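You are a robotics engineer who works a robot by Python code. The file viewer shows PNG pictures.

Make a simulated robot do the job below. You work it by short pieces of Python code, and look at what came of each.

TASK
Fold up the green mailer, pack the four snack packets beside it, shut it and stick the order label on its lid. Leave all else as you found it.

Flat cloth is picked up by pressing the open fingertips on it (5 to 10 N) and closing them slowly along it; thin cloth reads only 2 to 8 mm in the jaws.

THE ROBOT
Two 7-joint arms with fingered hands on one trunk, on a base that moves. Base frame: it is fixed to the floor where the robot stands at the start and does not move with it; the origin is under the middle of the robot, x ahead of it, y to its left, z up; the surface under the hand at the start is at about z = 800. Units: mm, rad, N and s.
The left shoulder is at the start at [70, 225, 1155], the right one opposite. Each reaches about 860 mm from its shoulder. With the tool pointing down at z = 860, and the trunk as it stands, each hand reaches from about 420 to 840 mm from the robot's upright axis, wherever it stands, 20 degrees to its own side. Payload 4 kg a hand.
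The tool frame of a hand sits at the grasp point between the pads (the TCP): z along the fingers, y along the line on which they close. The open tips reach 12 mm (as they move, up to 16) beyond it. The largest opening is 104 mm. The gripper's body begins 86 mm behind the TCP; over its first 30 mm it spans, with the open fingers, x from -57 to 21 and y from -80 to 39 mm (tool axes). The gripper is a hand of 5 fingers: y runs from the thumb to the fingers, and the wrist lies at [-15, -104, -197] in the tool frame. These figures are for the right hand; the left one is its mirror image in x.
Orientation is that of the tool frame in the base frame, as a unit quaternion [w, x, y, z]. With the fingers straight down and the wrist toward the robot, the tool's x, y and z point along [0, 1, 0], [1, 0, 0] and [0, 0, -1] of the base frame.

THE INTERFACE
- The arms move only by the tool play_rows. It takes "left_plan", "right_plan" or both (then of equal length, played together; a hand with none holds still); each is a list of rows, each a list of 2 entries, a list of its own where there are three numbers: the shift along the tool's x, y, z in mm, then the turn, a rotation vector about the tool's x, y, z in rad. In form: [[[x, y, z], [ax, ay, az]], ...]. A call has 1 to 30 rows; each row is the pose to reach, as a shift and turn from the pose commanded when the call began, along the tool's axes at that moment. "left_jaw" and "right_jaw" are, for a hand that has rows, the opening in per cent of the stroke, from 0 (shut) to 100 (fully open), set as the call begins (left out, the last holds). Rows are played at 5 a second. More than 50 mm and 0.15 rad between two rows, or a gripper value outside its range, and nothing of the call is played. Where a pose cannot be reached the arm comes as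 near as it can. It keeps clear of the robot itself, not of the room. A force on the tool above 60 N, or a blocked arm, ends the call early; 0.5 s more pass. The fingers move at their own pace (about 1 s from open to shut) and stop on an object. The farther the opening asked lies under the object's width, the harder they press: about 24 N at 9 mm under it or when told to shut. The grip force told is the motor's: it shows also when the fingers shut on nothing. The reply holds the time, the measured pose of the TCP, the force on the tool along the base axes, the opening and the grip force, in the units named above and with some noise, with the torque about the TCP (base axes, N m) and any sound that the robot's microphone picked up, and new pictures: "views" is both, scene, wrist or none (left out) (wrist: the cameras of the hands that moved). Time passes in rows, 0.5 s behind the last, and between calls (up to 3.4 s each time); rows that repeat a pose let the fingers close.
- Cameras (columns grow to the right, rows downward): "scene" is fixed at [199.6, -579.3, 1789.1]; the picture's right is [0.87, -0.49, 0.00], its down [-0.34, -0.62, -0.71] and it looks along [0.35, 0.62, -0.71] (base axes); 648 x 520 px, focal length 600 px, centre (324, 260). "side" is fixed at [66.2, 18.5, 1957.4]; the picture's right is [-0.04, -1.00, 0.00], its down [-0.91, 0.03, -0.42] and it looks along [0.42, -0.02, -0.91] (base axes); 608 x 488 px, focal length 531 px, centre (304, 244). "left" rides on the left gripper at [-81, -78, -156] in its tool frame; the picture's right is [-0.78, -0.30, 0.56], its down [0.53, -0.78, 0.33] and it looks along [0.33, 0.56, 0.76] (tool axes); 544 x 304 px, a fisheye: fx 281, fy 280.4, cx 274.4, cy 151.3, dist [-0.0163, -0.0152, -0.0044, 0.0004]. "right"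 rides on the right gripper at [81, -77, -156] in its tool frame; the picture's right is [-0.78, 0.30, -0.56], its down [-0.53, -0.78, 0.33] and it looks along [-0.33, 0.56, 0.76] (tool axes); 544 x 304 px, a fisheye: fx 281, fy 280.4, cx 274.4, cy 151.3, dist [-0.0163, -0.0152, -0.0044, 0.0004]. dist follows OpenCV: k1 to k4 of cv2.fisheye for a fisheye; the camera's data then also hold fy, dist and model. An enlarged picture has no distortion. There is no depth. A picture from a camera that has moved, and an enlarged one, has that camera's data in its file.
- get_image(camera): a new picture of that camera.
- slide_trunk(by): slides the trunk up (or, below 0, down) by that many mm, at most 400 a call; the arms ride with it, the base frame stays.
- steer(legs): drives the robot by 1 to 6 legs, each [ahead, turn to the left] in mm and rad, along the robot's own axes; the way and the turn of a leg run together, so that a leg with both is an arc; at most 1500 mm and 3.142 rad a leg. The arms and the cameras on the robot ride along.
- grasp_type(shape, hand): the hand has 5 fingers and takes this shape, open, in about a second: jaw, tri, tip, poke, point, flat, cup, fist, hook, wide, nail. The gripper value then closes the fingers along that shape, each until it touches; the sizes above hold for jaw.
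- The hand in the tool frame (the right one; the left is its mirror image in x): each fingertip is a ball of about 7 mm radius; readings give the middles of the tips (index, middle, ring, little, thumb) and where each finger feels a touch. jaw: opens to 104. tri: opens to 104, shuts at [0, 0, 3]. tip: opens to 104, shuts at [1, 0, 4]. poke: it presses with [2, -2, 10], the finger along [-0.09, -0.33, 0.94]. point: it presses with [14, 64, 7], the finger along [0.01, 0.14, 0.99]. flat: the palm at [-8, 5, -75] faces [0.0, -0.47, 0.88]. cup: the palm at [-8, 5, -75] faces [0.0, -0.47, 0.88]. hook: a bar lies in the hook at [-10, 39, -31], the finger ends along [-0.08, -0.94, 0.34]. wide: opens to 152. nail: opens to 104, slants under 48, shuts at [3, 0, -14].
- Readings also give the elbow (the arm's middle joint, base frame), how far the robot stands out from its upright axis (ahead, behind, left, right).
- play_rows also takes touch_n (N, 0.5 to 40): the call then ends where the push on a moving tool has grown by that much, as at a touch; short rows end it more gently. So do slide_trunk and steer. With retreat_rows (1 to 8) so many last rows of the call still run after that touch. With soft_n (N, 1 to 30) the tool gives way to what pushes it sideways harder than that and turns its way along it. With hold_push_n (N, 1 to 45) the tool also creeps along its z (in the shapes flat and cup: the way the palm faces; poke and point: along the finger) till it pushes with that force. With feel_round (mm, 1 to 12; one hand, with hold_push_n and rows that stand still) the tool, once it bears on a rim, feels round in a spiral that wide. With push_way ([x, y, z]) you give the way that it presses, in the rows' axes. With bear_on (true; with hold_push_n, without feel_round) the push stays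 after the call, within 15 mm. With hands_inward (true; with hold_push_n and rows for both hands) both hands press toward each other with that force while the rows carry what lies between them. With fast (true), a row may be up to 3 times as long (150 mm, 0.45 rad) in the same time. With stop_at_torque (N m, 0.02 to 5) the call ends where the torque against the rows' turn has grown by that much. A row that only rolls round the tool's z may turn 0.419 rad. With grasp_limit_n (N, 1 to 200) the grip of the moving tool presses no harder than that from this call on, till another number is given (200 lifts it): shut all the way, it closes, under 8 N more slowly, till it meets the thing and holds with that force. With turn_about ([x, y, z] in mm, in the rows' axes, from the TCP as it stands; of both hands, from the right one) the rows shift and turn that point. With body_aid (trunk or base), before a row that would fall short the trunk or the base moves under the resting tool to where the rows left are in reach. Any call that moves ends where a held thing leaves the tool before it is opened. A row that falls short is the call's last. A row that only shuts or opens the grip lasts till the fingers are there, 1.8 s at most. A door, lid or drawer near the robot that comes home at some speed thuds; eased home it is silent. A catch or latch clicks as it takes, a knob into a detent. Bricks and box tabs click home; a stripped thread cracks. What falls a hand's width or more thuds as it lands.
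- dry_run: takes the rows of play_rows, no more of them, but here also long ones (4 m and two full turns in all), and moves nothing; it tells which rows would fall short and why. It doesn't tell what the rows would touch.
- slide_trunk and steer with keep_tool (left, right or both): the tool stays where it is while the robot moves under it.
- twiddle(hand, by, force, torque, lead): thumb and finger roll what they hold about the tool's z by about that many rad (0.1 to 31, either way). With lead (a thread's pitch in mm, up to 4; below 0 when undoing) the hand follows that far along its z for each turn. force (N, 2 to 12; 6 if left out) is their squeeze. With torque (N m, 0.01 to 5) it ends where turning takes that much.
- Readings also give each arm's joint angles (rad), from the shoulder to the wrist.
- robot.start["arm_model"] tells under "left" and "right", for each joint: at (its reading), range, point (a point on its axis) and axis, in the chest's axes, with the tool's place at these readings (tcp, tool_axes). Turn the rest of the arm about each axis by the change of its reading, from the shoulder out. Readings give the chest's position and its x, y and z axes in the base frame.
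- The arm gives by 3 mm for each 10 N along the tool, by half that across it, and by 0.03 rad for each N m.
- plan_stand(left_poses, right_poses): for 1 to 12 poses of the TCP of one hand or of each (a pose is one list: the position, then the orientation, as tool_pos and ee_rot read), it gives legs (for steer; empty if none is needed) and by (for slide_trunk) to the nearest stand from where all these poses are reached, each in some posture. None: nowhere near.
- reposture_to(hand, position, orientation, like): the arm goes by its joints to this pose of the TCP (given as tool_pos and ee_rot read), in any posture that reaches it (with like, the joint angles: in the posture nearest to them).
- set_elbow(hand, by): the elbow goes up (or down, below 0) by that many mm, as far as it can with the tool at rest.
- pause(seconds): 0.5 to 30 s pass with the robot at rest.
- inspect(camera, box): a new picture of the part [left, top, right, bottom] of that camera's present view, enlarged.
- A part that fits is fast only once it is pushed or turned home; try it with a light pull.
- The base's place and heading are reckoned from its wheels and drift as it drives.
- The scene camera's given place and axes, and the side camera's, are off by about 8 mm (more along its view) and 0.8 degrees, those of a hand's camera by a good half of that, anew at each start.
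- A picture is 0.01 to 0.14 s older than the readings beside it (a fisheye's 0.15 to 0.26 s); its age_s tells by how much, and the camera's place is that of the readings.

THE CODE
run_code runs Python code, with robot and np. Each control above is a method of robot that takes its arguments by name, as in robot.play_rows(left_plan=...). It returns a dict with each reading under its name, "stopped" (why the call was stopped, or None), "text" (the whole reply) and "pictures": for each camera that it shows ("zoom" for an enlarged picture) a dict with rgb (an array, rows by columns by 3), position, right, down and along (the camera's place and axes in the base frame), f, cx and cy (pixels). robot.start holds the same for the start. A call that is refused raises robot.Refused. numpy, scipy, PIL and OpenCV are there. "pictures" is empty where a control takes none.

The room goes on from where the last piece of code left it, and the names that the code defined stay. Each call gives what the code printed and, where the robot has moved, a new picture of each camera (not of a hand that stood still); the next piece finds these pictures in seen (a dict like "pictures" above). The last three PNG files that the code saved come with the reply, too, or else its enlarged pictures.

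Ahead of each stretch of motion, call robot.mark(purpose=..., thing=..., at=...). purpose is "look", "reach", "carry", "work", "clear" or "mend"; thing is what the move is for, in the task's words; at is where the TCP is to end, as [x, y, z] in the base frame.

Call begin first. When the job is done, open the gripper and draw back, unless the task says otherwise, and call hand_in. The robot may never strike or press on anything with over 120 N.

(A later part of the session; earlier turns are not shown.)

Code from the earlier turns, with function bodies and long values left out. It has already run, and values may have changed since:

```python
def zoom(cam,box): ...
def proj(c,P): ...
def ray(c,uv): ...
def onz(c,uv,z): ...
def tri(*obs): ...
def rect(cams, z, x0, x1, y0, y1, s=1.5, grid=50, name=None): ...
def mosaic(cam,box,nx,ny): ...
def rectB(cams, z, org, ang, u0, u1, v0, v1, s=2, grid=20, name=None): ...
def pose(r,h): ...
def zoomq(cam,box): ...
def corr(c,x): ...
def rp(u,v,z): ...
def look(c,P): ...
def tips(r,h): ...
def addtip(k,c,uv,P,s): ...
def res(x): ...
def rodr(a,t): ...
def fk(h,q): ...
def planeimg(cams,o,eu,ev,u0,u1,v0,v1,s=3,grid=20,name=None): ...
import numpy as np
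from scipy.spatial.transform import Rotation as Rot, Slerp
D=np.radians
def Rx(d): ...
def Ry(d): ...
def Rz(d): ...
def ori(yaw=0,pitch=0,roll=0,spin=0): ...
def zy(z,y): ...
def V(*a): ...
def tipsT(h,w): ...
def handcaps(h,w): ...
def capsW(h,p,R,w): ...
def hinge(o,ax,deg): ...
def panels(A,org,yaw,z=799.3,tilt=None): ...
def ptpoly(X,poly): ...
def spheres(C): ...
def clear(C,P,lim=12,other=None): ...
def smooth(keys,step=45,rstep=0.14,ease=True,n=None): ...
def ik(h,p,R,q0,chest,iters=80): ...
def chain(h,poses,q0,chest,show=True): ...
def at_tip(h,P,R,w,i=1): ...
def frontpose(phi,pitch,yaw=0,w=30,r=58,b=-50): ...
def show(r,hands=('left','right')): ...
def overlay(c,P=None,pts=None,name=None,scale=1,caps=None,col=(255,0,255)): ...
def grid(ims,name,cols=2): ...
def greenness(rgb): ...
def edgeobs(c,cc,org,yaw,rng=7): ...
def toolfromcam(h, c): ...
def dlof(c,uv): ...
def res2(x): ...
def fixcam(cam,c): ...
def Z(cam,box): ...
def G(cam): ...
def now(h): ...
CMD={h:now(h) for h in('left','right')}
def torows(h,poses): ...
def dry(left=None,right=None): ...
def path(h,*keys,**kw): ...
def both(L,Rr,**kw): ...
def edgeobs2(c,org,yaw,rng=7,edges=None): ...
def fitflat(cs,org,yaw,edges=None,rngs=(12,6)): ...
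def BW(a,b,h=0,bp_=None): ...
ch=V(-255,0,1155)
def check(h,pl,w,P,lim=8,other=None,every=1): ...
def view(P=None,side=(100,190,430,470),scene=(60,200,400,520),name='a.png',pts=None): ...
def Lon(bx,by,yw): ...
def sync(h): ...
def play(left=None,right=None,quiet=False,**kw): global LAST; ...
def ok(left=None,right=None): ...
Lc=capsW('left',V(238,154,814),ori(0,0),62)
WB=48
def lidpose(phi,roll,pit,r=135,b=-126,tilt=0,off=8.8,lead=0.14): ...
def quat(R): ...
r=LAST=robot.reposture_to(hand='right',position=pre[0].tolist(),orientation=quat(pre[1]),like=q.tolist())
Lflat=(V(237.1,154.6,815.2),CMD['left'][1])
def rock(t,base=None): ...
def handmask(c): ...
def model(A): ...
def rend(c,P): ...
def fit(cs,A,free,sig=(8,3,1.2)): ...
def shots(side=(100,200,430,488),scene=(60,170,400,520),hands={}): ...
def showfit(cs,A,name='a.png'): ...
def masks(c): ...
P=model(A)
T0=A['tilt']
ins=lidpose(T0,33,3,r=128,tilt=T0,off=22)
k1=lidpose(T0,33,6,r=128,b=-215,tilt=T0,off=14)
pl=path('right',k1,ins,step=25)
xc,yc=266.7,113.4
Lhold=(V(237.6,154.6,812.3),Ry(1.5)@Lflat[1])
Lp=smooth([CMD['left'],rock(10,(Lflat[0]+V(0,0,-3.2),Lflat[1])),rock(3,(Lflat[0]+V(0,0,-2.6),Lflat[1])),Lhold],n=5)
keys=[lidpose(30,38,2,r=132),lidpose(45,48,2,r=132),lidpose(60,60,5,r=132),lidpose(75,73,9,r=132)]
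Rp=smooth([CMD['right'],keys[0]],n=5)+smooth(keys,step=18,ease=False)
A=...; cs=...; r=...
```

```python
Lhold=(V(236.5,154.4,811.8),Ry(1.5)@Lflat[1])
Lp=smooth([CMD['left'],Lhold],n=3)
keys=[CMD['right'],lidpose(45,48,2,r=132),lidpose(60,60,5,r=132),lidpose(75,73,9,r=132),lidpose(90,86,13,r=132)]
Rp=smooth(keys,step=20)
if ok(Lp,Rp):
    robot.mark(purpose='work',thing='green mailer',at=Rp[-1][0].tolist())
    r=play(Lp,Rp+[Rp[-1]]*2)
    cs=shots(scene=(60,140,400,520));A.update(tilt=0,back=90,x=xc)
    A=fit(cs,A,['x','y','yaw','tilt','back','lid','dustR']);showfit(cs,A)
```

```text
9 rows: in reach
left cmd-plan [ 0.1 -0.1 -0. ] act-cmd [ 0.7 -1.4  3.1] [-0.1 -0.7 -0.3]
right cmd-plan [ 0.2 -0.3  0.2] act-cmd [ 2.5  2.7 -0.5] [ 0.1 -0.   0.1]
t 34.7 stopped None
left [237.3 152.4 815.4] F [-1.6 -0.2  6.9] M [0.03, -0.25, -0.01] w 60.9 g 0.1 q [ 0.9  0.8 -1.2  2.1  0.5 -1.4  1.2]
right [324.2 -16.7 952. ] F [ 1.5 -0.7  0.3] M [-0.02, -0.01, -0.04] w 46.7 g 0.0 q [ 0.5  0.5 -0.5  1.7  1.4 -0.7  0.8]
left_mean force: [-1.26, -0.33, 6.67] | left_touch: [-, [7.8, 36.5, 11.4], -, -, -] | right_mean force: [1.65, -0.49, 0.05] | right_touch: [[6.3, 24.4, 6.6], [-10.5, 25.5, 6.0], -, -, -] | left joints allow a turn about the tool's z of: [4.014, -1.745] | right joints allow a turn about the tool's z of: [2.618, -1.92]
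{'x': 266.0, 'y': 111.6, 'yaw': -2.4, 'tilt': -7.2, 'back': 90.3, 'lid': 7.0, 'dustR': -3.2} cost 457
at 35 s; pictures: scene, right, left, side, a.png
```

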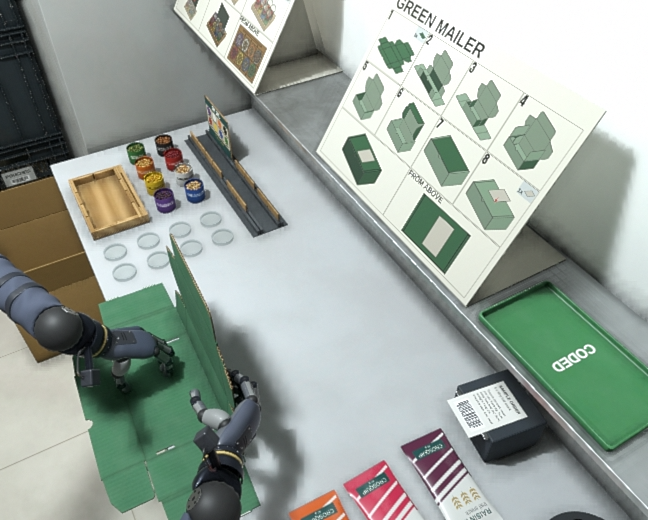

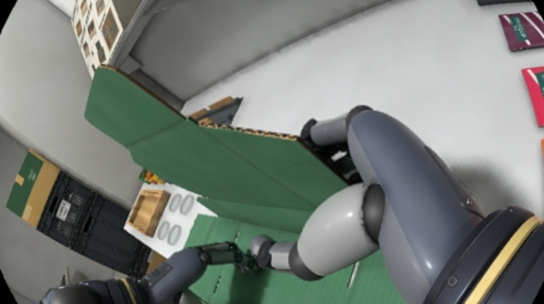

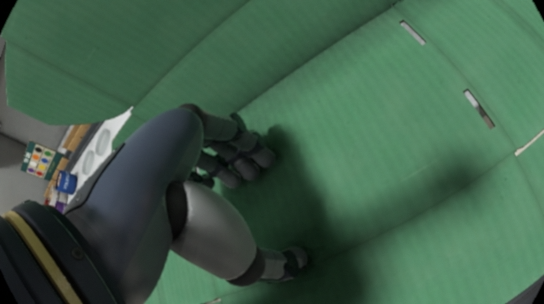

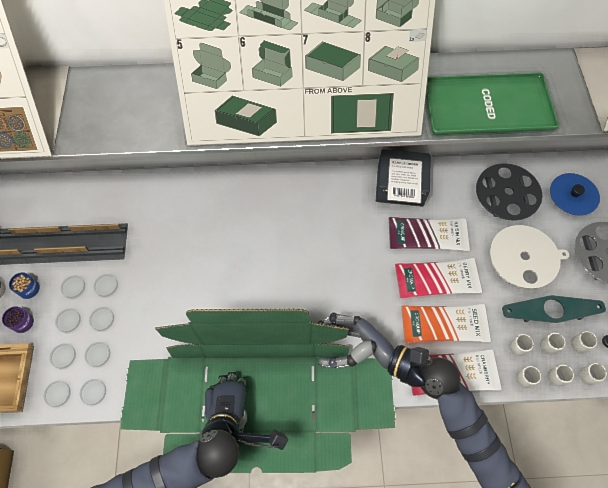

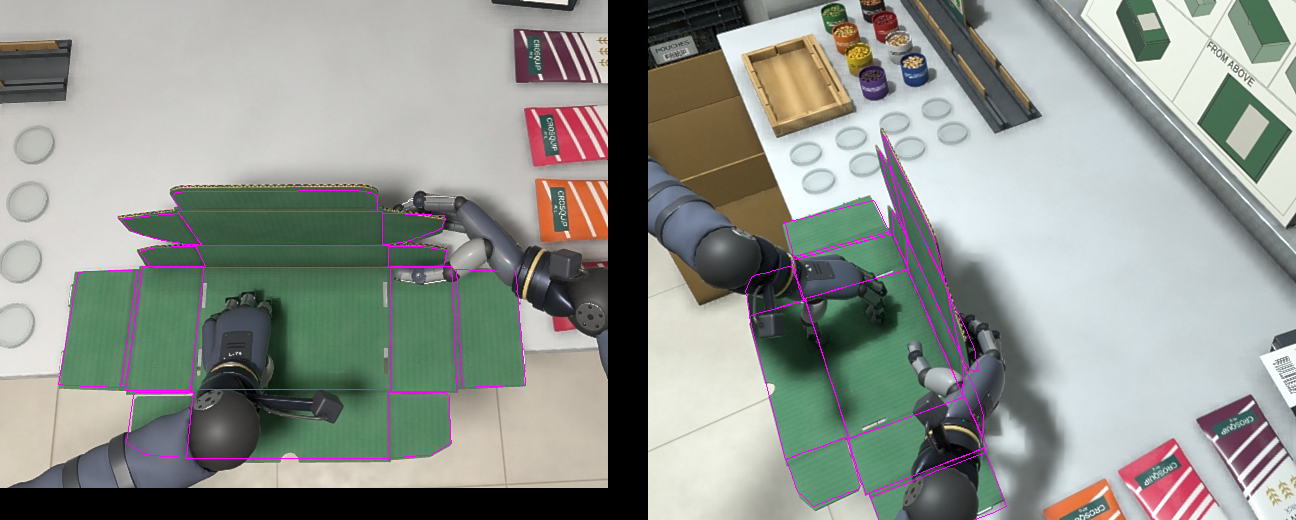

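```python
A.update(tilt=0,back=88,lid=2,dustR=0);A=fit(cs,A,['x','y','yaw','back','lid'],sig=(3,1.2))
def BX(ps,A_=None):
    a=A_ or A;Rb=Rz(a['yaw']);return (V(a['x'],a['y'],801.7)+Rb@ps[0],Rb@ps[1])
def toB(P,A_=None):
    a=A_ or A;return (np.asarray(P)-V(a['x'],a['y'],801.7))@Rz(a['yaw'])
def lidpose(phi,roll,pit,r=132,b=-126,off=8.8,lead=0.14):
    er=V(np.cos(D(phi)),0,np.sin(D(phi)));n=V(-np.sin(D(phi)),0,np.cos(D(phi)))
    y=V(np.sin(D(roll)),0,-np.cos(D(roll)))
    R=zy(V(0,1,0)-y*lead+V(0,0,-np.tan(D(pit))),y)
    return BX(at_tip('right',V(76.5,b,0)+er*r-n*off,R,WB))
print(toB(tips(LAST,'right')),toB(tips(LAST,'left')))
Lc=capsW('left',*pose(LAST,'left'),61)
for phi,roll,pit in ((100,94,16),(110,102,18),(116,107,19),(120,110,20),(124,113,20)):
    ps=lidpose(phi,roll,pit);P=model({**A,'back':phi,'lid':2})
    print(phi,clear(capsW('right',*ps,WB),P,5,Lc),'L',clear(Lc,{k:P[k] for k in('back','lid','tuck','dustL','dustR')},25)[:-1])
```

```text
{'x': 265.5, 'y': 111.4, 'yaw': -2.1, 'back': 84.9, 'lid': 5.9} cost 476
[[  92.7 -115.1  153.6]
 [  92.4 -119.   135.8]
 [  93.3 -126.9  120.9]
 [  95.9 -142.2  107.4]
 [  32.1 -127.6  153.3]] [[  9.4  35.6   9.3]
 [  7.   52.5   8.2]
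 [  8.1  68.9  11.8]
 [  9.6  84.6  25.1]
 [-68.   38.1  11.9]]
100 ['dustR:r3 2'] L []
110 ['dustR:r3 2'] L ['lid:palm 24']
116 ['dustR:r3 2'] L ['back:m1 17', 'lid:palm 11', 'dustL:palm 25']
120 ['dustR:r3 1'] L ['back:m1 12', 'lid:palm 3', 'tuck:wrist 17', 'dustL:palm 19']
124 ['dustR:r3 1'] L ['back:m1 7', 'lid:palm -6', 'tuck:wrist -2', 'dustL:palm 15']
at 35 s; pictures: none, as the robot has not moved
```

```python
Lh2=(CMD['left'][0]+V(0,0,-3.8),Ry(-0.8)@CMD['left'][1])
fw=smooth([CMD['right'],lidpose(100,94,16),lidpose(110,102,18),lidpose(117,107,19)],step=16)
Rp=[CMD['right']]+fw+[fw[-1]]*2
Lp=smooth([CMD['left'],Lh2],n=2)
if ok(Lp,Rp):
    robot.mark(purpose='work',thing='green mailer',at=Rp[-1][0].tolist())
    r=play(Lp,Rp)
    cs=shots(scene=(30,140,370,520));A.update(back=113,lid=3)
    A=fit(cs,A,['x','y','yaw','back','lid']);showfit(cs,A)
    print(toB(tips(LAST,'right')))
```

```text
8 rows: in reach
left cmd-plan [-0.2  0.  -0. ] act-cmd [ 0.8 -1.3  6.7] [-0.1 -1.1 -0.2]
right cmd-plan [0.2 0.5 0.3] act-cmd [-0.7 -0.6 -1.3] [ 0.1 -0.1 -0.1]
t 36.8 stopped None
left [236.3 152.5 814.2] F [-2.2 -1.8 12. ] M [0.05, -0.34, -0.05] w 60.4 g 0.1 q [ 0.9  0.8 -1.3  2.1  0.5 -1.4  1.2]
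right [250.7 -21.2 929. ] F [ 1.5 -0.4  1.2] M [-0.01, -0.03, 0.03] w 47.0 g 0.1 q [ 0.3  0.6 -0.5  1.9  1.4 -0.6  0.4]
left_mean force: [-2.28, -1.59, 12.05] | left_touch: [-, [8.2, 36.8, 12.3], -, -, [-3.5, -44.1, 11.5]] | right_mean force: [1.28, 0.08, 0.53] | right_touch: [-, [-12.5, 24.3, 5.8], [-29.1, 25.1, 1.2], -, -] | left joints allow a turn about the tool's z of: [4.014, -1.745] | right joints allow a turn about the tool's z of: [2.793, -3.142]
{'x': 263.7, 'y': 111.5, 'yaw': -1.9, 'back': 119.3, 'lid': -1.6} cost 496
[[  19.5 -120.7  138.6]
 [  22.1 -126.9  121.8]
 [  27.8 -135.7  109. ]
 [  36.8 -151.1   99.6]
 [ -39.1 -136.6  120. ]]
at 37 s; pictures: scene, right, side, a.png
```

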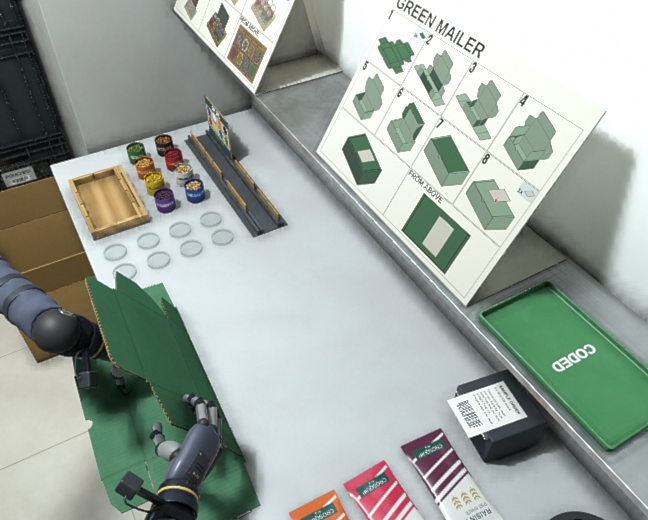

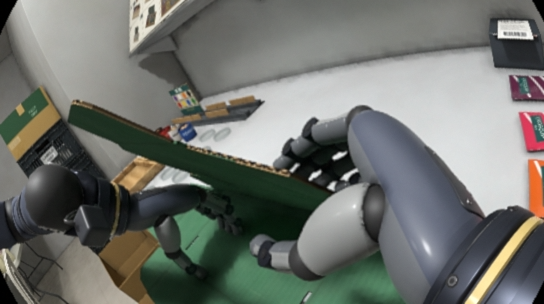

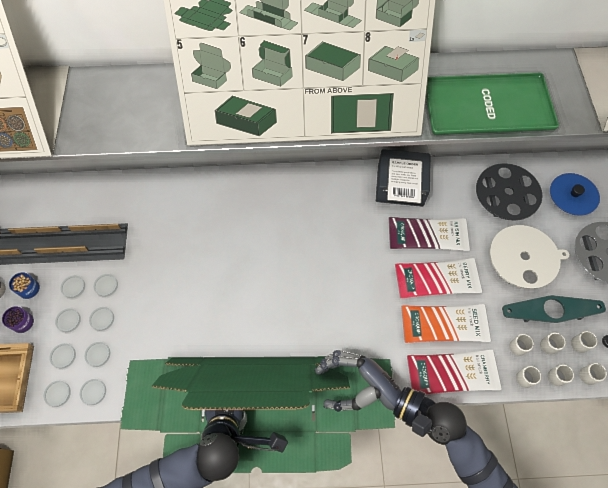

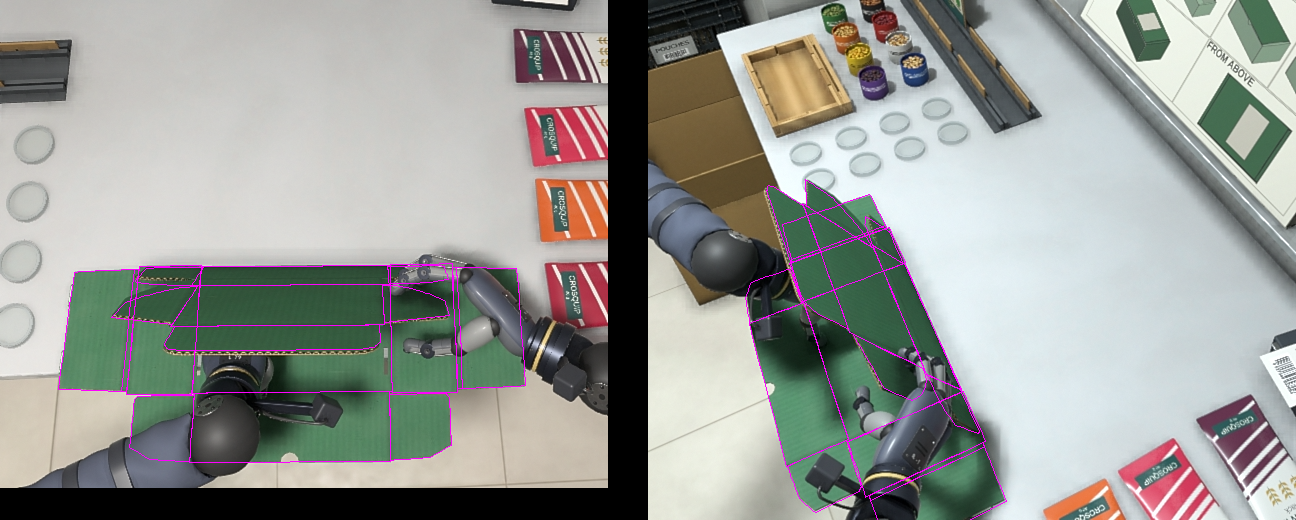

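```python
Rp=smooth([CMD['right'],lidpose(105,98,17),lidpose(95,90,14),lidpose(84,82,12)],step=20)
robot.mark(purpose='clear',thing='green mailer',at=Rp[-1][0].tolist())
r=play(right=Rp+[Rp[-1]]*2)
cs=shots(scene=(30,140,370,520));A.update(back=95,lid=0)
A=fit(cs,A,['x','y','yaw','back','lid']);showfit(cs,A)
print(toB(tips(LAST,'right')))
```

```text
right cmd-plan [-0.6 -0.3 -0.5] act-cmd [ 0.6  0.8 -0.8] [ 0.1 -0.3  0.2]
t 39.1 stopped None
right [330.8 -21.9 947.5] F [ 1.2 -0.3  0.1] M [0.01, -0.03, -0.01] w 48.2 g 0.1 q [ 0.5  0.5 -0.5  1.6  1.4 -0.7  0.8]
left_mean force: [-3.53, -2.18, 12.24] | left_touch: [-, [8.8, 37.9, 11.9], -, -, -] | right_mean force: [0.86, 0.18, -0.09] | right joints allow a turn about the tool's z of: [2.443, -1.92]
{'x': 265.3, 'y': 111.6, 'yaw': -2.2, 'back': 83.2, 'lid': 3.1} cost 481
[[ 102.1 -122.   146.4]
 [ 100.2 -125.2  130. ]
 [  98.  -132.6  113.9]
 [  99.8 -147.8  100.8]
 [  39.5 -131.4  150.6]]
at 39 s; pictures: scene, right, side, a.png
```

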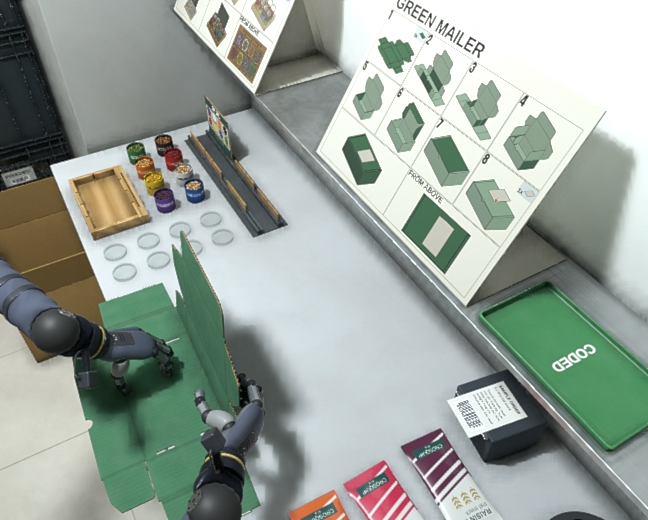

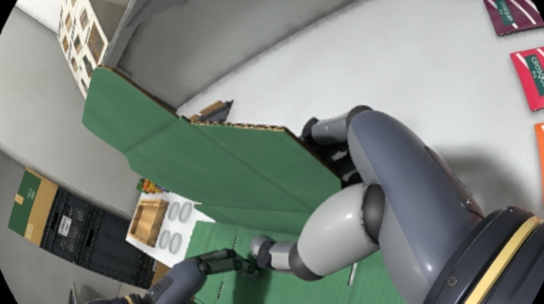

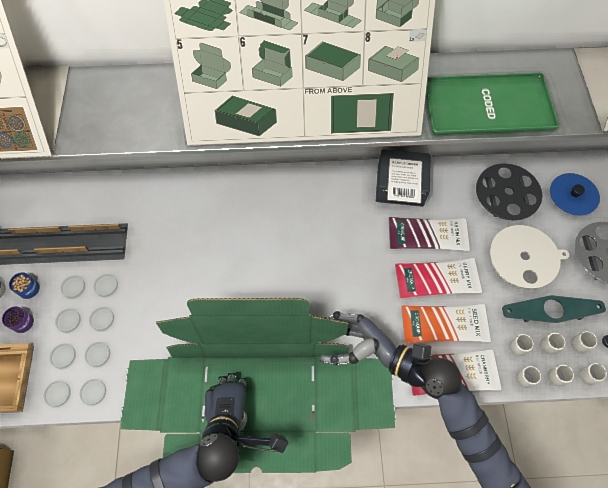

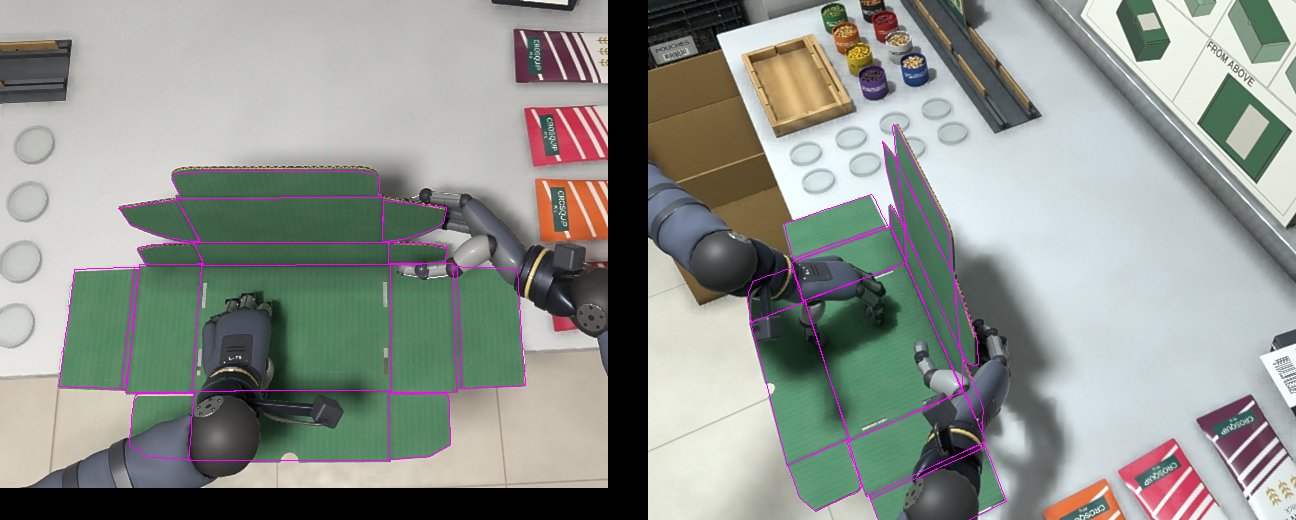

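```python
Rp=smooth([CMD['right'],lidpose(72,71,9),lidpose(60,60,5)],step=20)
robot.mark(purpose='clear',thing='green mailer',at=Rp[-1][0].tolist())
r=play(right=Rp+[Rp[-1]]*3)
cs=shots(scene=(30,140,370,520));A.update(back=68,lid=0)
A=fit(cs,A,['x','y','yaw','back','lid']);showfit(cs,A)
print(toB(tips(LAST,'right')))
```

```text
right cmd-plan [ 0.1 -0.  -0. ] act-cmd [ 0.2  1.2 -0.5] [ 0.1 -0.1  0.2]
t 40.6 stopped None
right [389.7 -25.2 937.5] F [0.7 0.3 0.3] M [-0.02, -0.02, 0.01] w 48.2 g 0.0 q [ 0.7  0.4 -0.5  1.3  1.5 -0.9  1.1]
left_mean force: [-4.14, -1.86, 11.95] | left_touch: [-, [9.3, 38.1, 11.9], -, -, -] | right_mean force: [0.36, -0.12, -0.24] | right joints allow a turn about the tool's z of: [1.396, -1.571]
{'x': 265.6, 'y': 110.9, 'yaw': -2.2, 'back': 61.1, 'lid': 0.3} cost 487
[[ 159.3 -123.5  125.3]
 [ 151.2 -124.6  110.7]
 [ 141.8 -128.9   97.5]
 [ 138.2 -143.2   81.6]
 [ 102.3 -131.3  152. ]]
at 41 s; pictures: scene, right, side, a.png
```

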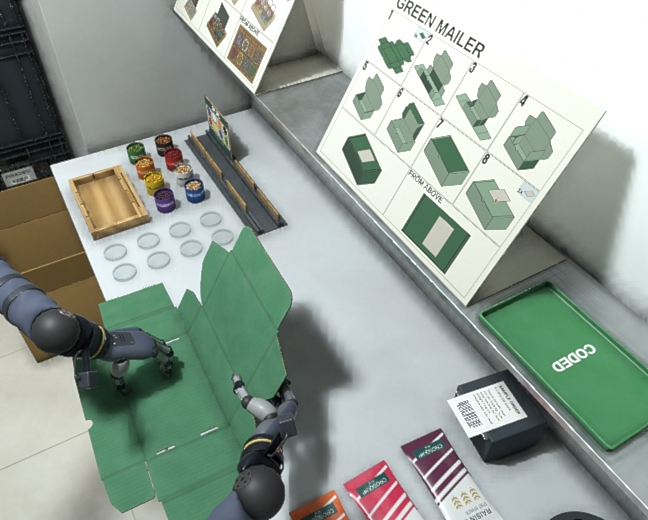

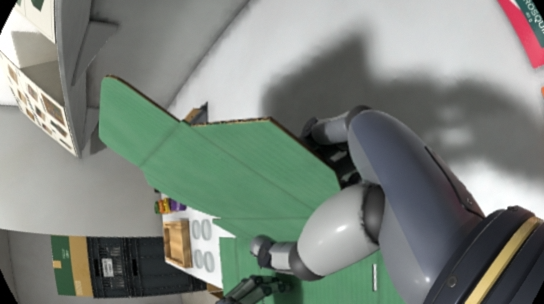

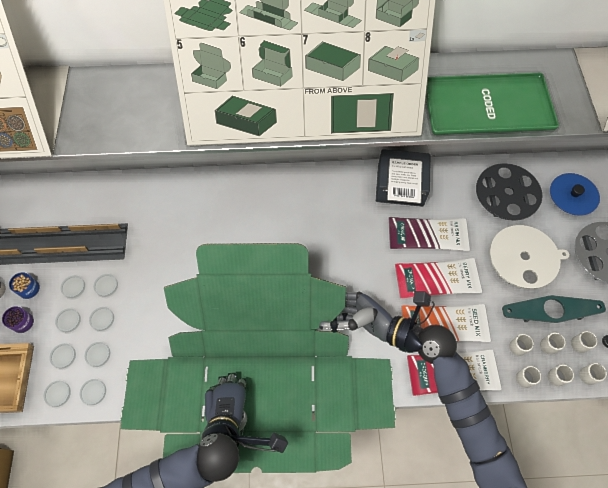

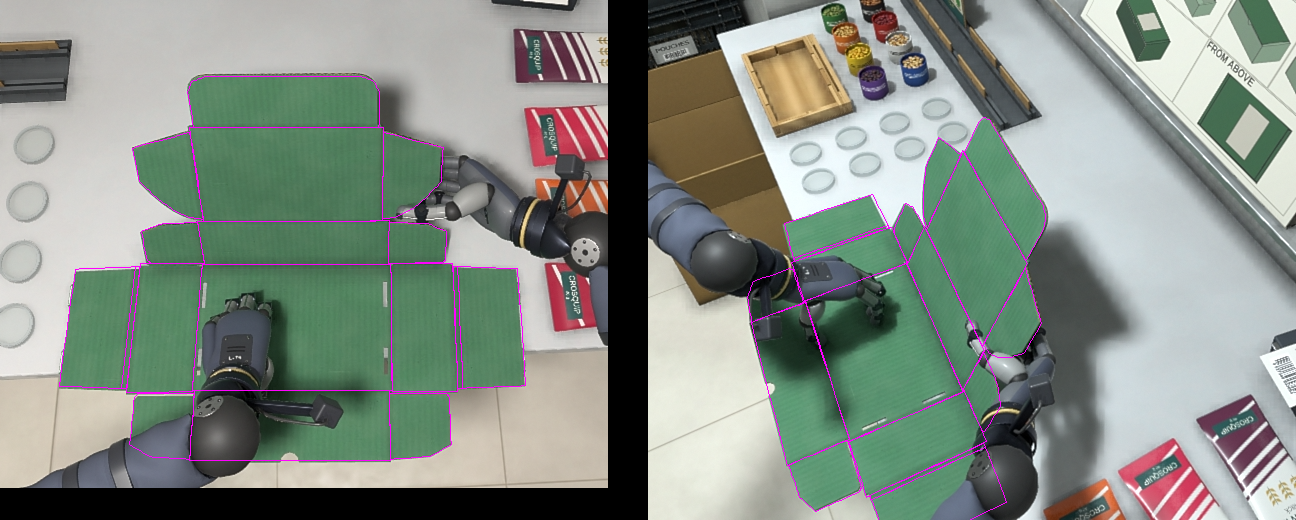

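```python
def lidp2(phi,R,w,r=128,b=-122,off=8.8):
    er=V(np.cos(D(phi)),0,np.sin(D(phi)));n=V(-np.sin(D(phi)),0,np.cos(D(phi)))
    T=tipsT('right',w)[:4]@R.T;i=1
    p=V(76.5,b,0)+er*r-T[i];p=p-n*((T+p-V(76.5,0,0))@n).max()-n*off
    return BX((p,R))
def hs(roll,pit,lead=0.14):
    y=V(np.sin(D(roll)),0,-np.cos(D(roll)));return zy(V(0,1,0)-y*lead+V(0,0,-np.tan(D(pit))),y)
Lw=BX((V(8,246,11),ori(-42,-0.5)))
Lc=capsW('left',*Lw,61)
Qa=hs(90,15,.3);Qb=ori(80,12)
sl=Slerp([90,120,150,175],Rot.from_matrix([Qa,hs(125,38,.45),ori(80,20),ori(84,2)]))
q=V(*LAST['right_joint angles'])
for phi in (90,100,110,120,130,140,150,155,165,175):
    R=sl(phi).as_matrix();ps=lidp2(phi,R,104);P=model({**A,'back':phi,'lid':0})
    print(phi,toB(ps[0]),clear(capsW('right',*ps,104),P,7,Lc),'L',clear(Lc,{k:P[k] for k in('back','lid','tuck','dustL','ebL')},25)[:-1])
    q=chain('right',[('',ps)],q,ch)
chain('left',[('',Lw)],V(*LAST['left_joint angles']),ch);print(toB(tipsT('left',61)@Lw[1].T+Lw[0]))
```

```text
90 [  29.7 -138.7  143.9] ['lid:i3 4', 'dustR:i1 -2'] L []
           err    0 0.00 margin j4 0.82 q [ 0.5  0.5 -0.4  1.7  1.5 -0.9  0.6] elb [ -35. -362.  895.] wr [ 236. -242.  988.]
100 [   6.8 -141.3  137.4] ['lid:i3 3', 'dustR:i2 1'] L ['ebL:m1 24']
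           err    0 0.00 margin j4 0.74 q [ 0.5  0.5 -0.5  1.8  1.5 -0.9  0.5] elb [ -37. -382.  905.] wr [ 222. -240. 1003.]
110 [ -14.5 -144.7  127.4] ['lid:i3 2', 'dustR:i3 1'] L ['ebL:m1 21']
           err    0 0.00 margin j4 0.65 q [ 0.5  0.6 -0.5  1.9  1.4 -0.9  0.4] elb [ -38. -404.  919.] wr [ 205. -236. 1015.]
120 [ -33.2 -148.7  114.7] ['lid:i3 1', 'dustR:i3 1'] L ['ebL:m1 21']
           err    0 0.00 margin j4 0.57 q [ 0.5  0.7 -0.6  1.9  1.4 -0.9  0.4] elb [ -38. -424.  936.] wr [ 187. -229. 1024.]
130 [ -42.5 -159.4   96.3] ['lid:i3 2', 'dustR:i3 1'] L ['ebL:i1 17']
           err    0 0.00 margin j4 0.59 q [ 0.5  0.7 -0.7  1.9  1.5 -0.9 -0. ] elb [ -39. -429.  941.] wr [ 189. -233. 1019.]
140 [ -46.8 -168.8   78.5] ['lid:i3 3', 'dustR:i3 1'] L ['ebL:i2 17']
           err    0 0.00 margin j4 0.60 q [ 0.6  0.7 -0.7  1.9  1.5 -0.9 -0.4] elb [ -37. -432.  944.] wr [ 191. -233. 1016.]
150 [ -46.9 -176.    61.8] ['lid:i3 5', 'dustR:i3 1'] L ['ebL:i2 17']
           err    0 0.00 margin j4 0.60 q [ 0.6  0.7 -0.7  1.9  1.5 -1.  -0.7] elb [ -32. -435.  951.] wr [ 191. -228. 1013.]
155 [ -53.2 -177.2   54.9] ['lid:i3 5', 'dustR:i3 1'] L ['ebL:i2 17']
           err    0 0.00 margin j4 0.59 q [ 0.6  0.8 -0.8  1.9  1.5 -1.  -0.6] elb [ -24. -439.  962.] wr [ 189. -220. 1016.]
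165 [ -62.6 -178.9   39.5] ['lid:i3 5', 'dustR:i3 1'] L ['ebL:i3 18']
           err    0 0.00 margin j4 0.58 q [ 0.8  0.8 -1.   1.9  1.4 -1.  -0.5] elb [  -6. -441.  981.] wr [ 187. -201. 1019.]
175 [ -67.3 -179.6   22.3] ['lid:i3 5', 'dustR:i3 1'] L ['ebL:i3 19']
           err    0 0.00 margin j4 0.60 q [ 0.9  0.7 -1.1  1.9  1.4 -1.1 -0.5] elb [  15. -434.  995.] wr [ 190. -178. 1018.]
           err    0 0.00 margin j4 0.94 q [ 0.7  1.1 -0.9  1.6  1.6 -0.9 -0.6] elb [ -77.  520. 1052.] wr [ 220.  439. 1011.]
[[ 31.8 216.5   7.3]
 [ 43.2 229.1   6.7]
 [ 55.1 240.7  10.7]
 [ 64.5 252.4  26.8]
 [-20.  271.2   8.9]]
at 41 s; pictures: none, as the robot has not moved
```

```python
p,R=CMD['left']
Lw=(Lw[0]*V(1,1,0)+V(0,0,808.3),ori(A['yaw']-42,0.3))
keys=[(p+V(0,6,28),R),((p+Lw[0])/2*V(1,1,0)+V(0,0,845),ori(-20,0)),(Lw[0]+V(0,-4,24),Lw[1])]
pl=path('left',*keys,step=40)+[(Lw[0]+V(0,0,d),Lw[1]) for d in (12,6,2.5,0,0)]
check('left',pl,61,{k:v for k,v in model(A).items() if k in('back','ebL','dustL','lid')},25)
if ok(pl):
    robot.mark(purpose='reach',thing='green mailer',at=Lw[0].tolist())
    r=play(pl)
    cs=shots(scene=(30,140,370,520));A=fit(cs,A,['x','y','yaw','back'],sig=(3,1.2))
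```

```text
0 [237. 158. 833.] ['table:m3 21']
7 [283. 352. 832.] ['table:m3 21']
8 [283. 356. 820.] ['table:m3 9']
9 [283. 356. 814.] ['table:m3 3']
10 [283. 356. 811.] ['table:m3 -0']
11 [283. 356. 808.] ['table:m3 -3']
12 [283. 356. 808.] ['table:m3 -3']
13 rows: in reach
left cmd-plan [-0.2 -0.4 -0. ] act-cmd [0.9 0.  7.1] [ 0.1 -0.2  0. ]
t 43.7 stopped None
left [284.1 355.3 814.8] F [ 0.7 -1.1  9.4] M [0.17, 0.2, 0.05] w 63.8 g 0.2 q [ 0.9  1.2 -1.2  1.6  1.7 -0.8 -0.6]
left_touch: [-, [8.1, 38.2, 11.8], -, -, [-4.1, -43.8, 12.4]] | right_touch: [[6.1, 24.7, 4.5], -, -, -, -] | left joints allow a turn about the tool's z of: [2.443, -3.316]
{'x': 263.5, 'y': 111.7, 'yaw': -3.1, 'back': 59.4} cost 482
at 44 s; pictures: scene, left, side, 298_zoom.png, 299_zoom.png
```

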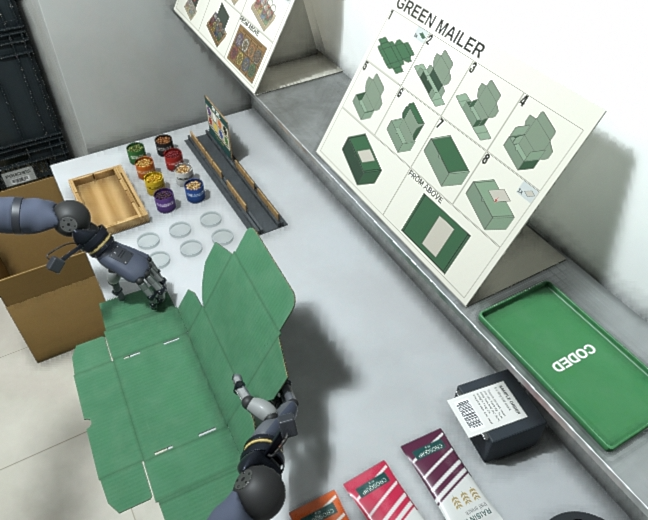

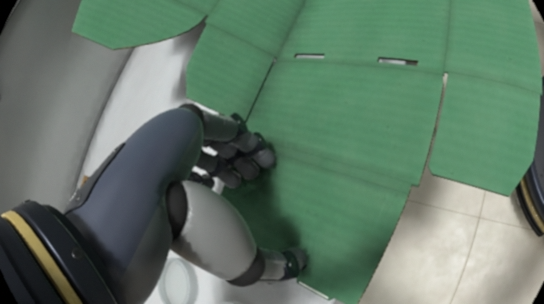

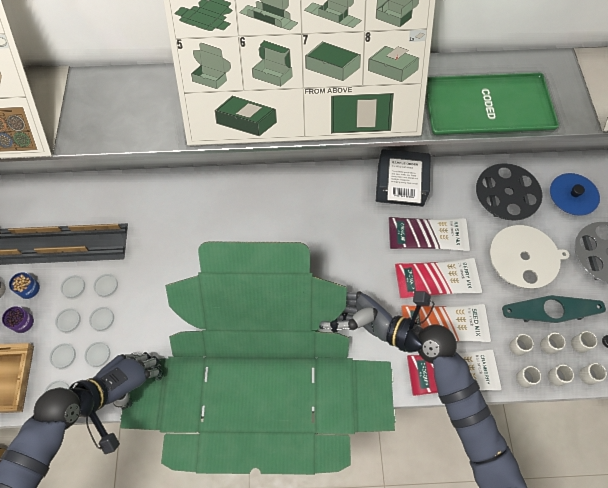

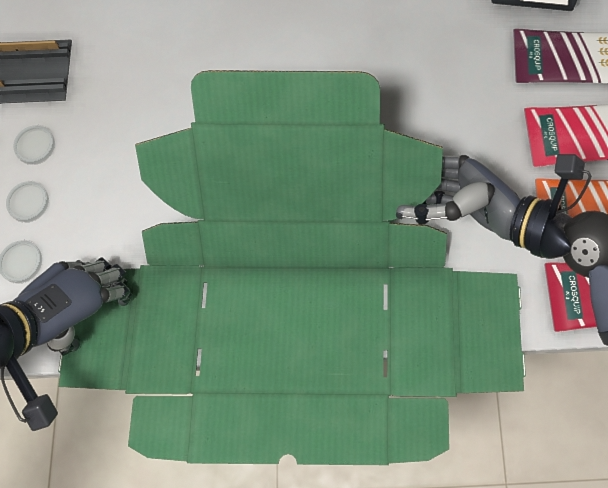

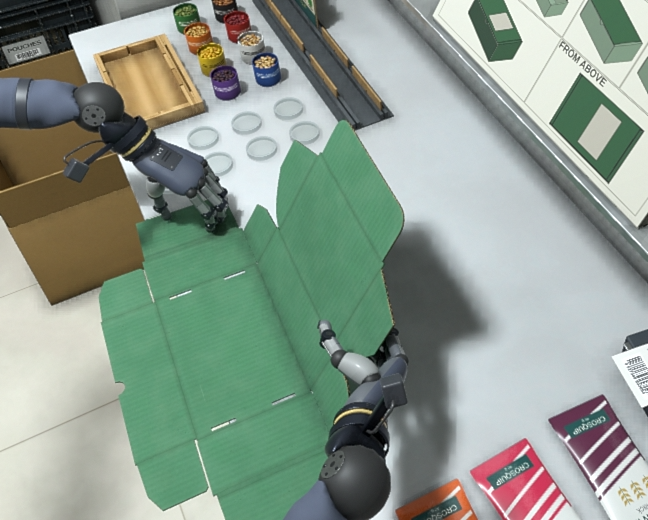

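```python
Lh3=(CMD['left'][0]+V(0,0,-6.5),Ry(0)@CMD['left'][1])
keys=[CMD['right'],lidp2(75,hs(76,10,.22),75)]+[lidp2(ph,sl(ph).as_matrix(),104) for ph in (90,105,120,130,140,148,155)]
Rp=[CMD['right']]+smooth(keys,step=20,rstep=0.125)
Lp=smooth([CMD['left'],Lh3],n=2)
if ok(Lp,Rp):
    robot.mark(purpose='work',thing='green mailer',at=Rp[-1][0].tolist())
    r=play(Lp,Rp+[Rp[-1]]*3,right_jaw=100)
    cs=shots(scene=(30,200,340,520));A.update(back=155,lid=0)
    A=fit(cs,A,['x','y','yaw','back','lid']);showfit(cs,A)
    print(toB(tips(LAST,'right')))
```

```text
23 rows: in reach
left cmd-plan [-0.2  0.4  0.1] act-cmd [ 0.  -1.2 12.9] [ 0.3 -0.4  0. ]
right cmd-plan [-0.1  0.   0.2] act-cmd [ 2.6 -1.2  1.3] [ 0.3 -0.4 -0. ]
t 49.4 stopped None
left [283.9 355.2 814.4] F [-3.5  0.  20.9] M [0.27, 0.38, -0.03] w 62.1 g 0.0 q [ 0.9  1.2 -1.2  1.6  1.7 -0.8 -0.6]
right [201.8 -64.3 859.3] F [1.6 0.7 3. ] M [0.13, -0.05, -0.06] w 101.8 g 0.0 q [ 0.6  0.7 -0.7  1.9  1.4 -1.  -0.6]
left_mean force: [-3.56, -0.26, 21.6] | left_touch: [-, [7.6, 38.4, 12.7], -, -, [-4.0, -44.0, 11.4]] | right_mean force: [1.93, 1.28, 3.43] | right_touch: [[8.0, 49.9, 10.4], -, -, -, -] | left joints allow a turn about the tool's z of: [2.443, -3.316] | right joints allow a turn about the tool's z of: [1.92, -2.967]
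{'x': 260.5, 'y': 113.0, 'yaw': -3.1, 'back': 137.7, 'lid': 31.7} cost 74
[[ -47.  -129.7   67.4]
 [ -28.8 -125.5   71.4]
 [ -12.7 -128.6   74.9]
 [  -0.2 -141.2   89.9]
 [ -58.3 -236.1   38.4]]
at 49 s; pictures: scene, right, side, a.png
```

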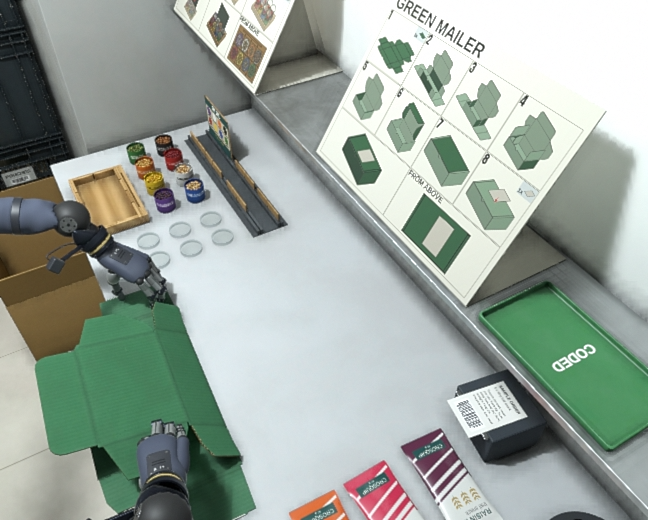

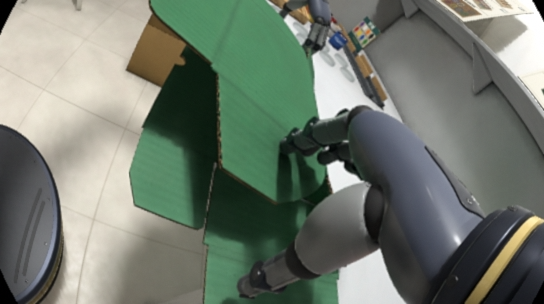

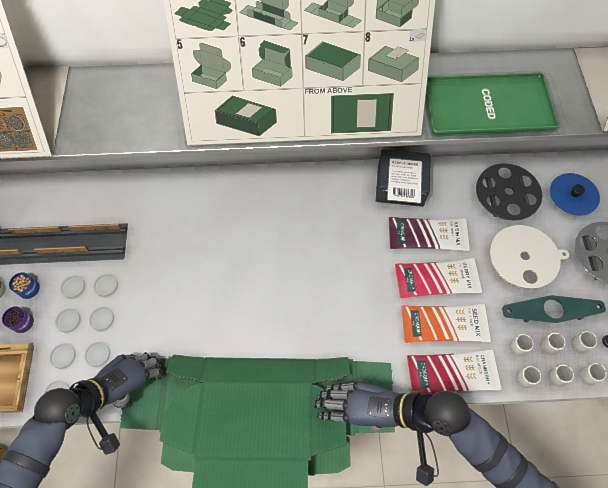

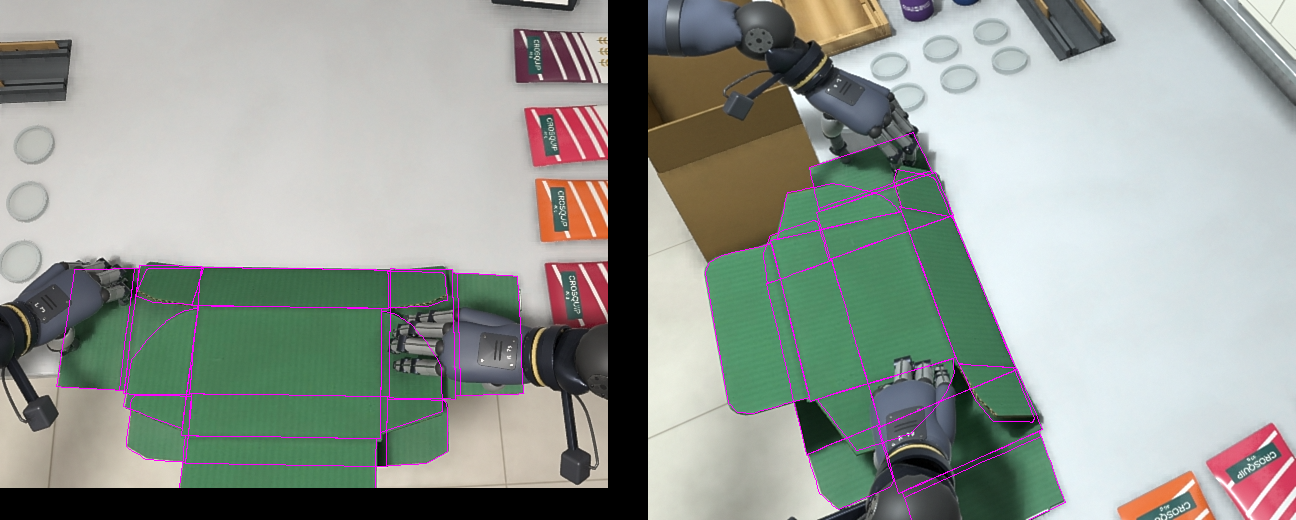

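```python
c1=Z('scene',[170,410,280,510]);c2=Z('side',[300,340,400,420]);c3=Z('left',[130,0,400,200]);c4=Z('scene',[110,270,220,360])
grid([overlay(c) for c in (c1,c2,c3,c4)],'a.png')
```

```text
at 49 s; pictures: a.png
```

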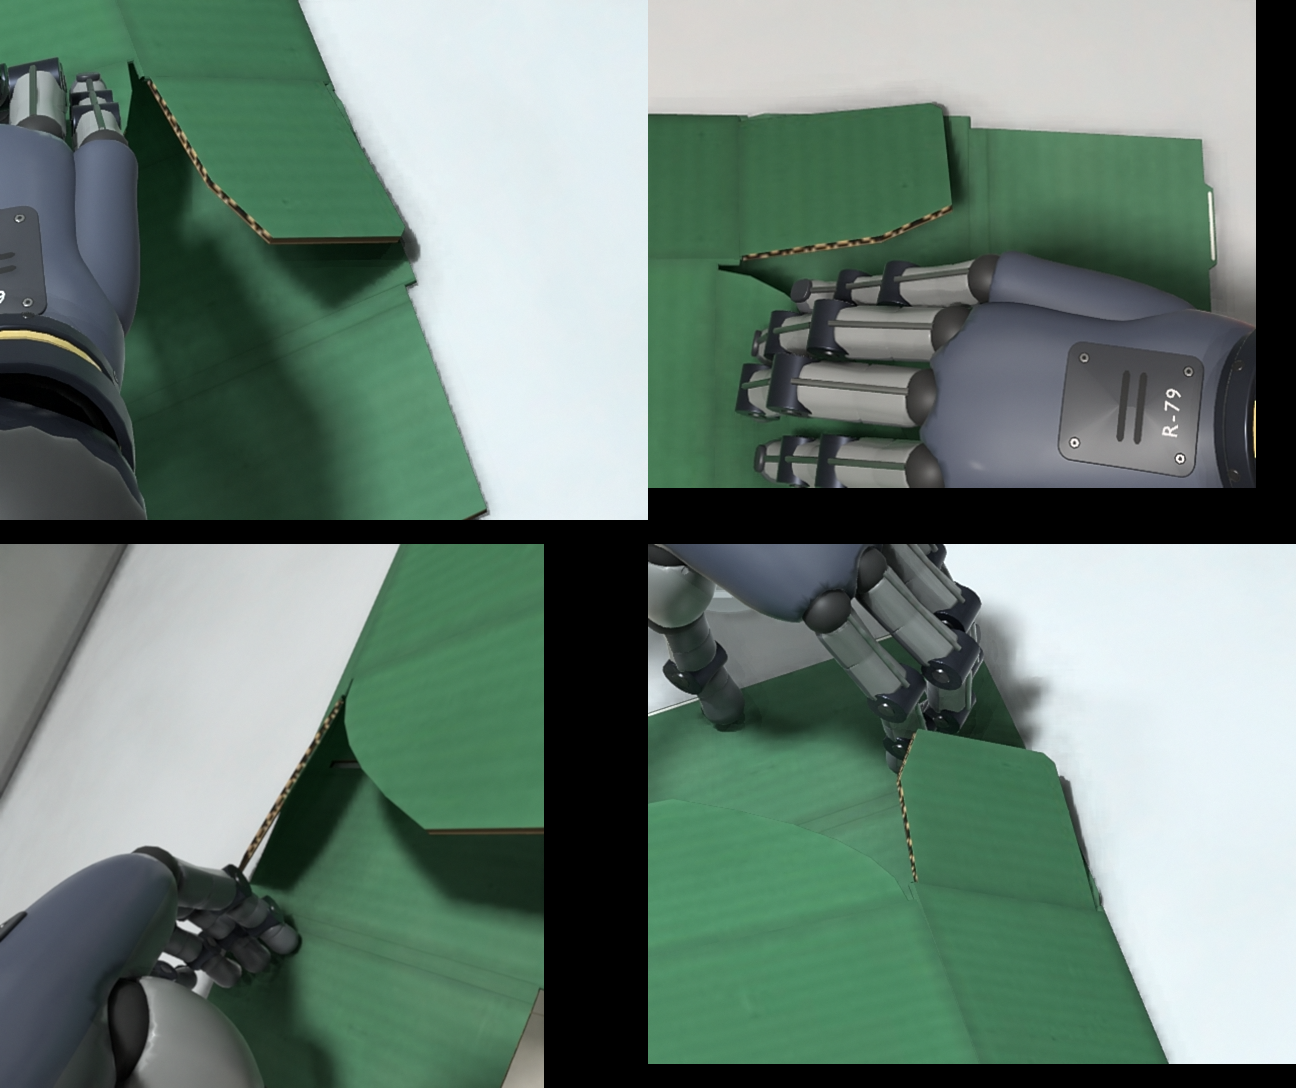

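```python
A.update(x=262.5,y=112.3)
keys=[CMD['right']]+[lidp2(ph,sl(ph).as_matrix(),104) for ph in (145,135,120,105,90)]+[lidp2(76,hs(77,11,.28),104)]
Rp=smooth(keys,step=26,rstep=0.14)
if ok(None,Rp):
    robot.mark(purpose='clear',thing='green mailer',at=Rp[-1][0].tolist())
    r=play(None,Rp+[Rp[-1]]*4)
    cs=shots(scene=(30,140,370,520));A.update(back=75,lid=8)
    A=fit(cs,A,['x','y','yaw','back','lid','ebR','ebL','dustR']);showfit(cs,A)
    print(toB(tips(LAST,'right')),clear(capsW('right',*pose(LAST,'right'),104),model(A),30))
```

```text
18 rows: in reach
right cmd-plan [ 0.1  0.1 -0.2] act-cmd [ 2.5  1.4 -1.4] [-0.  -0.1  0.1]
t 54.9 stopped None
right [321.2 -28.7 950.3] F [-0.2 -0.5  0. ] M [0.01, -0.03, -0.02] w 101.0 g 0.1 q [ 0.5  0.4 -0.5  1.6  1.5 -0.9  0.8]
left_mean force: [-3.08, -0.45, 21.54] | left_touch: [-, [7.7, 38.1, 11.1], -, -, [-3.9, -44.2, 11.5]] | right_mean force: [0.15, -0.1, -0.07] | right joints allow a turn about the tool's z of: [2.269, -1.92]
{'x': 262.6, 'y': 111.7, 'yaw': -3.2, 'back': 72.0, 'lid': 11.8, 'ebR': 5.6, 'ebL': -1.8, 'dustR': 1.0} cost 476
[[ 121.4 -120.3  139.4]
 [ 118.2 -122.8  122.1]
 [ 116.  -129.   106.7]
 [ 112.4 -149.8   95.8]
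 [   9.8 -148.   164.3]] ['back:r3 29', 'lid:m3 9', 'ebR:l3 22', 'dustR:i1 2']
at 55 s; pictures: scene, right, side, a.png
```

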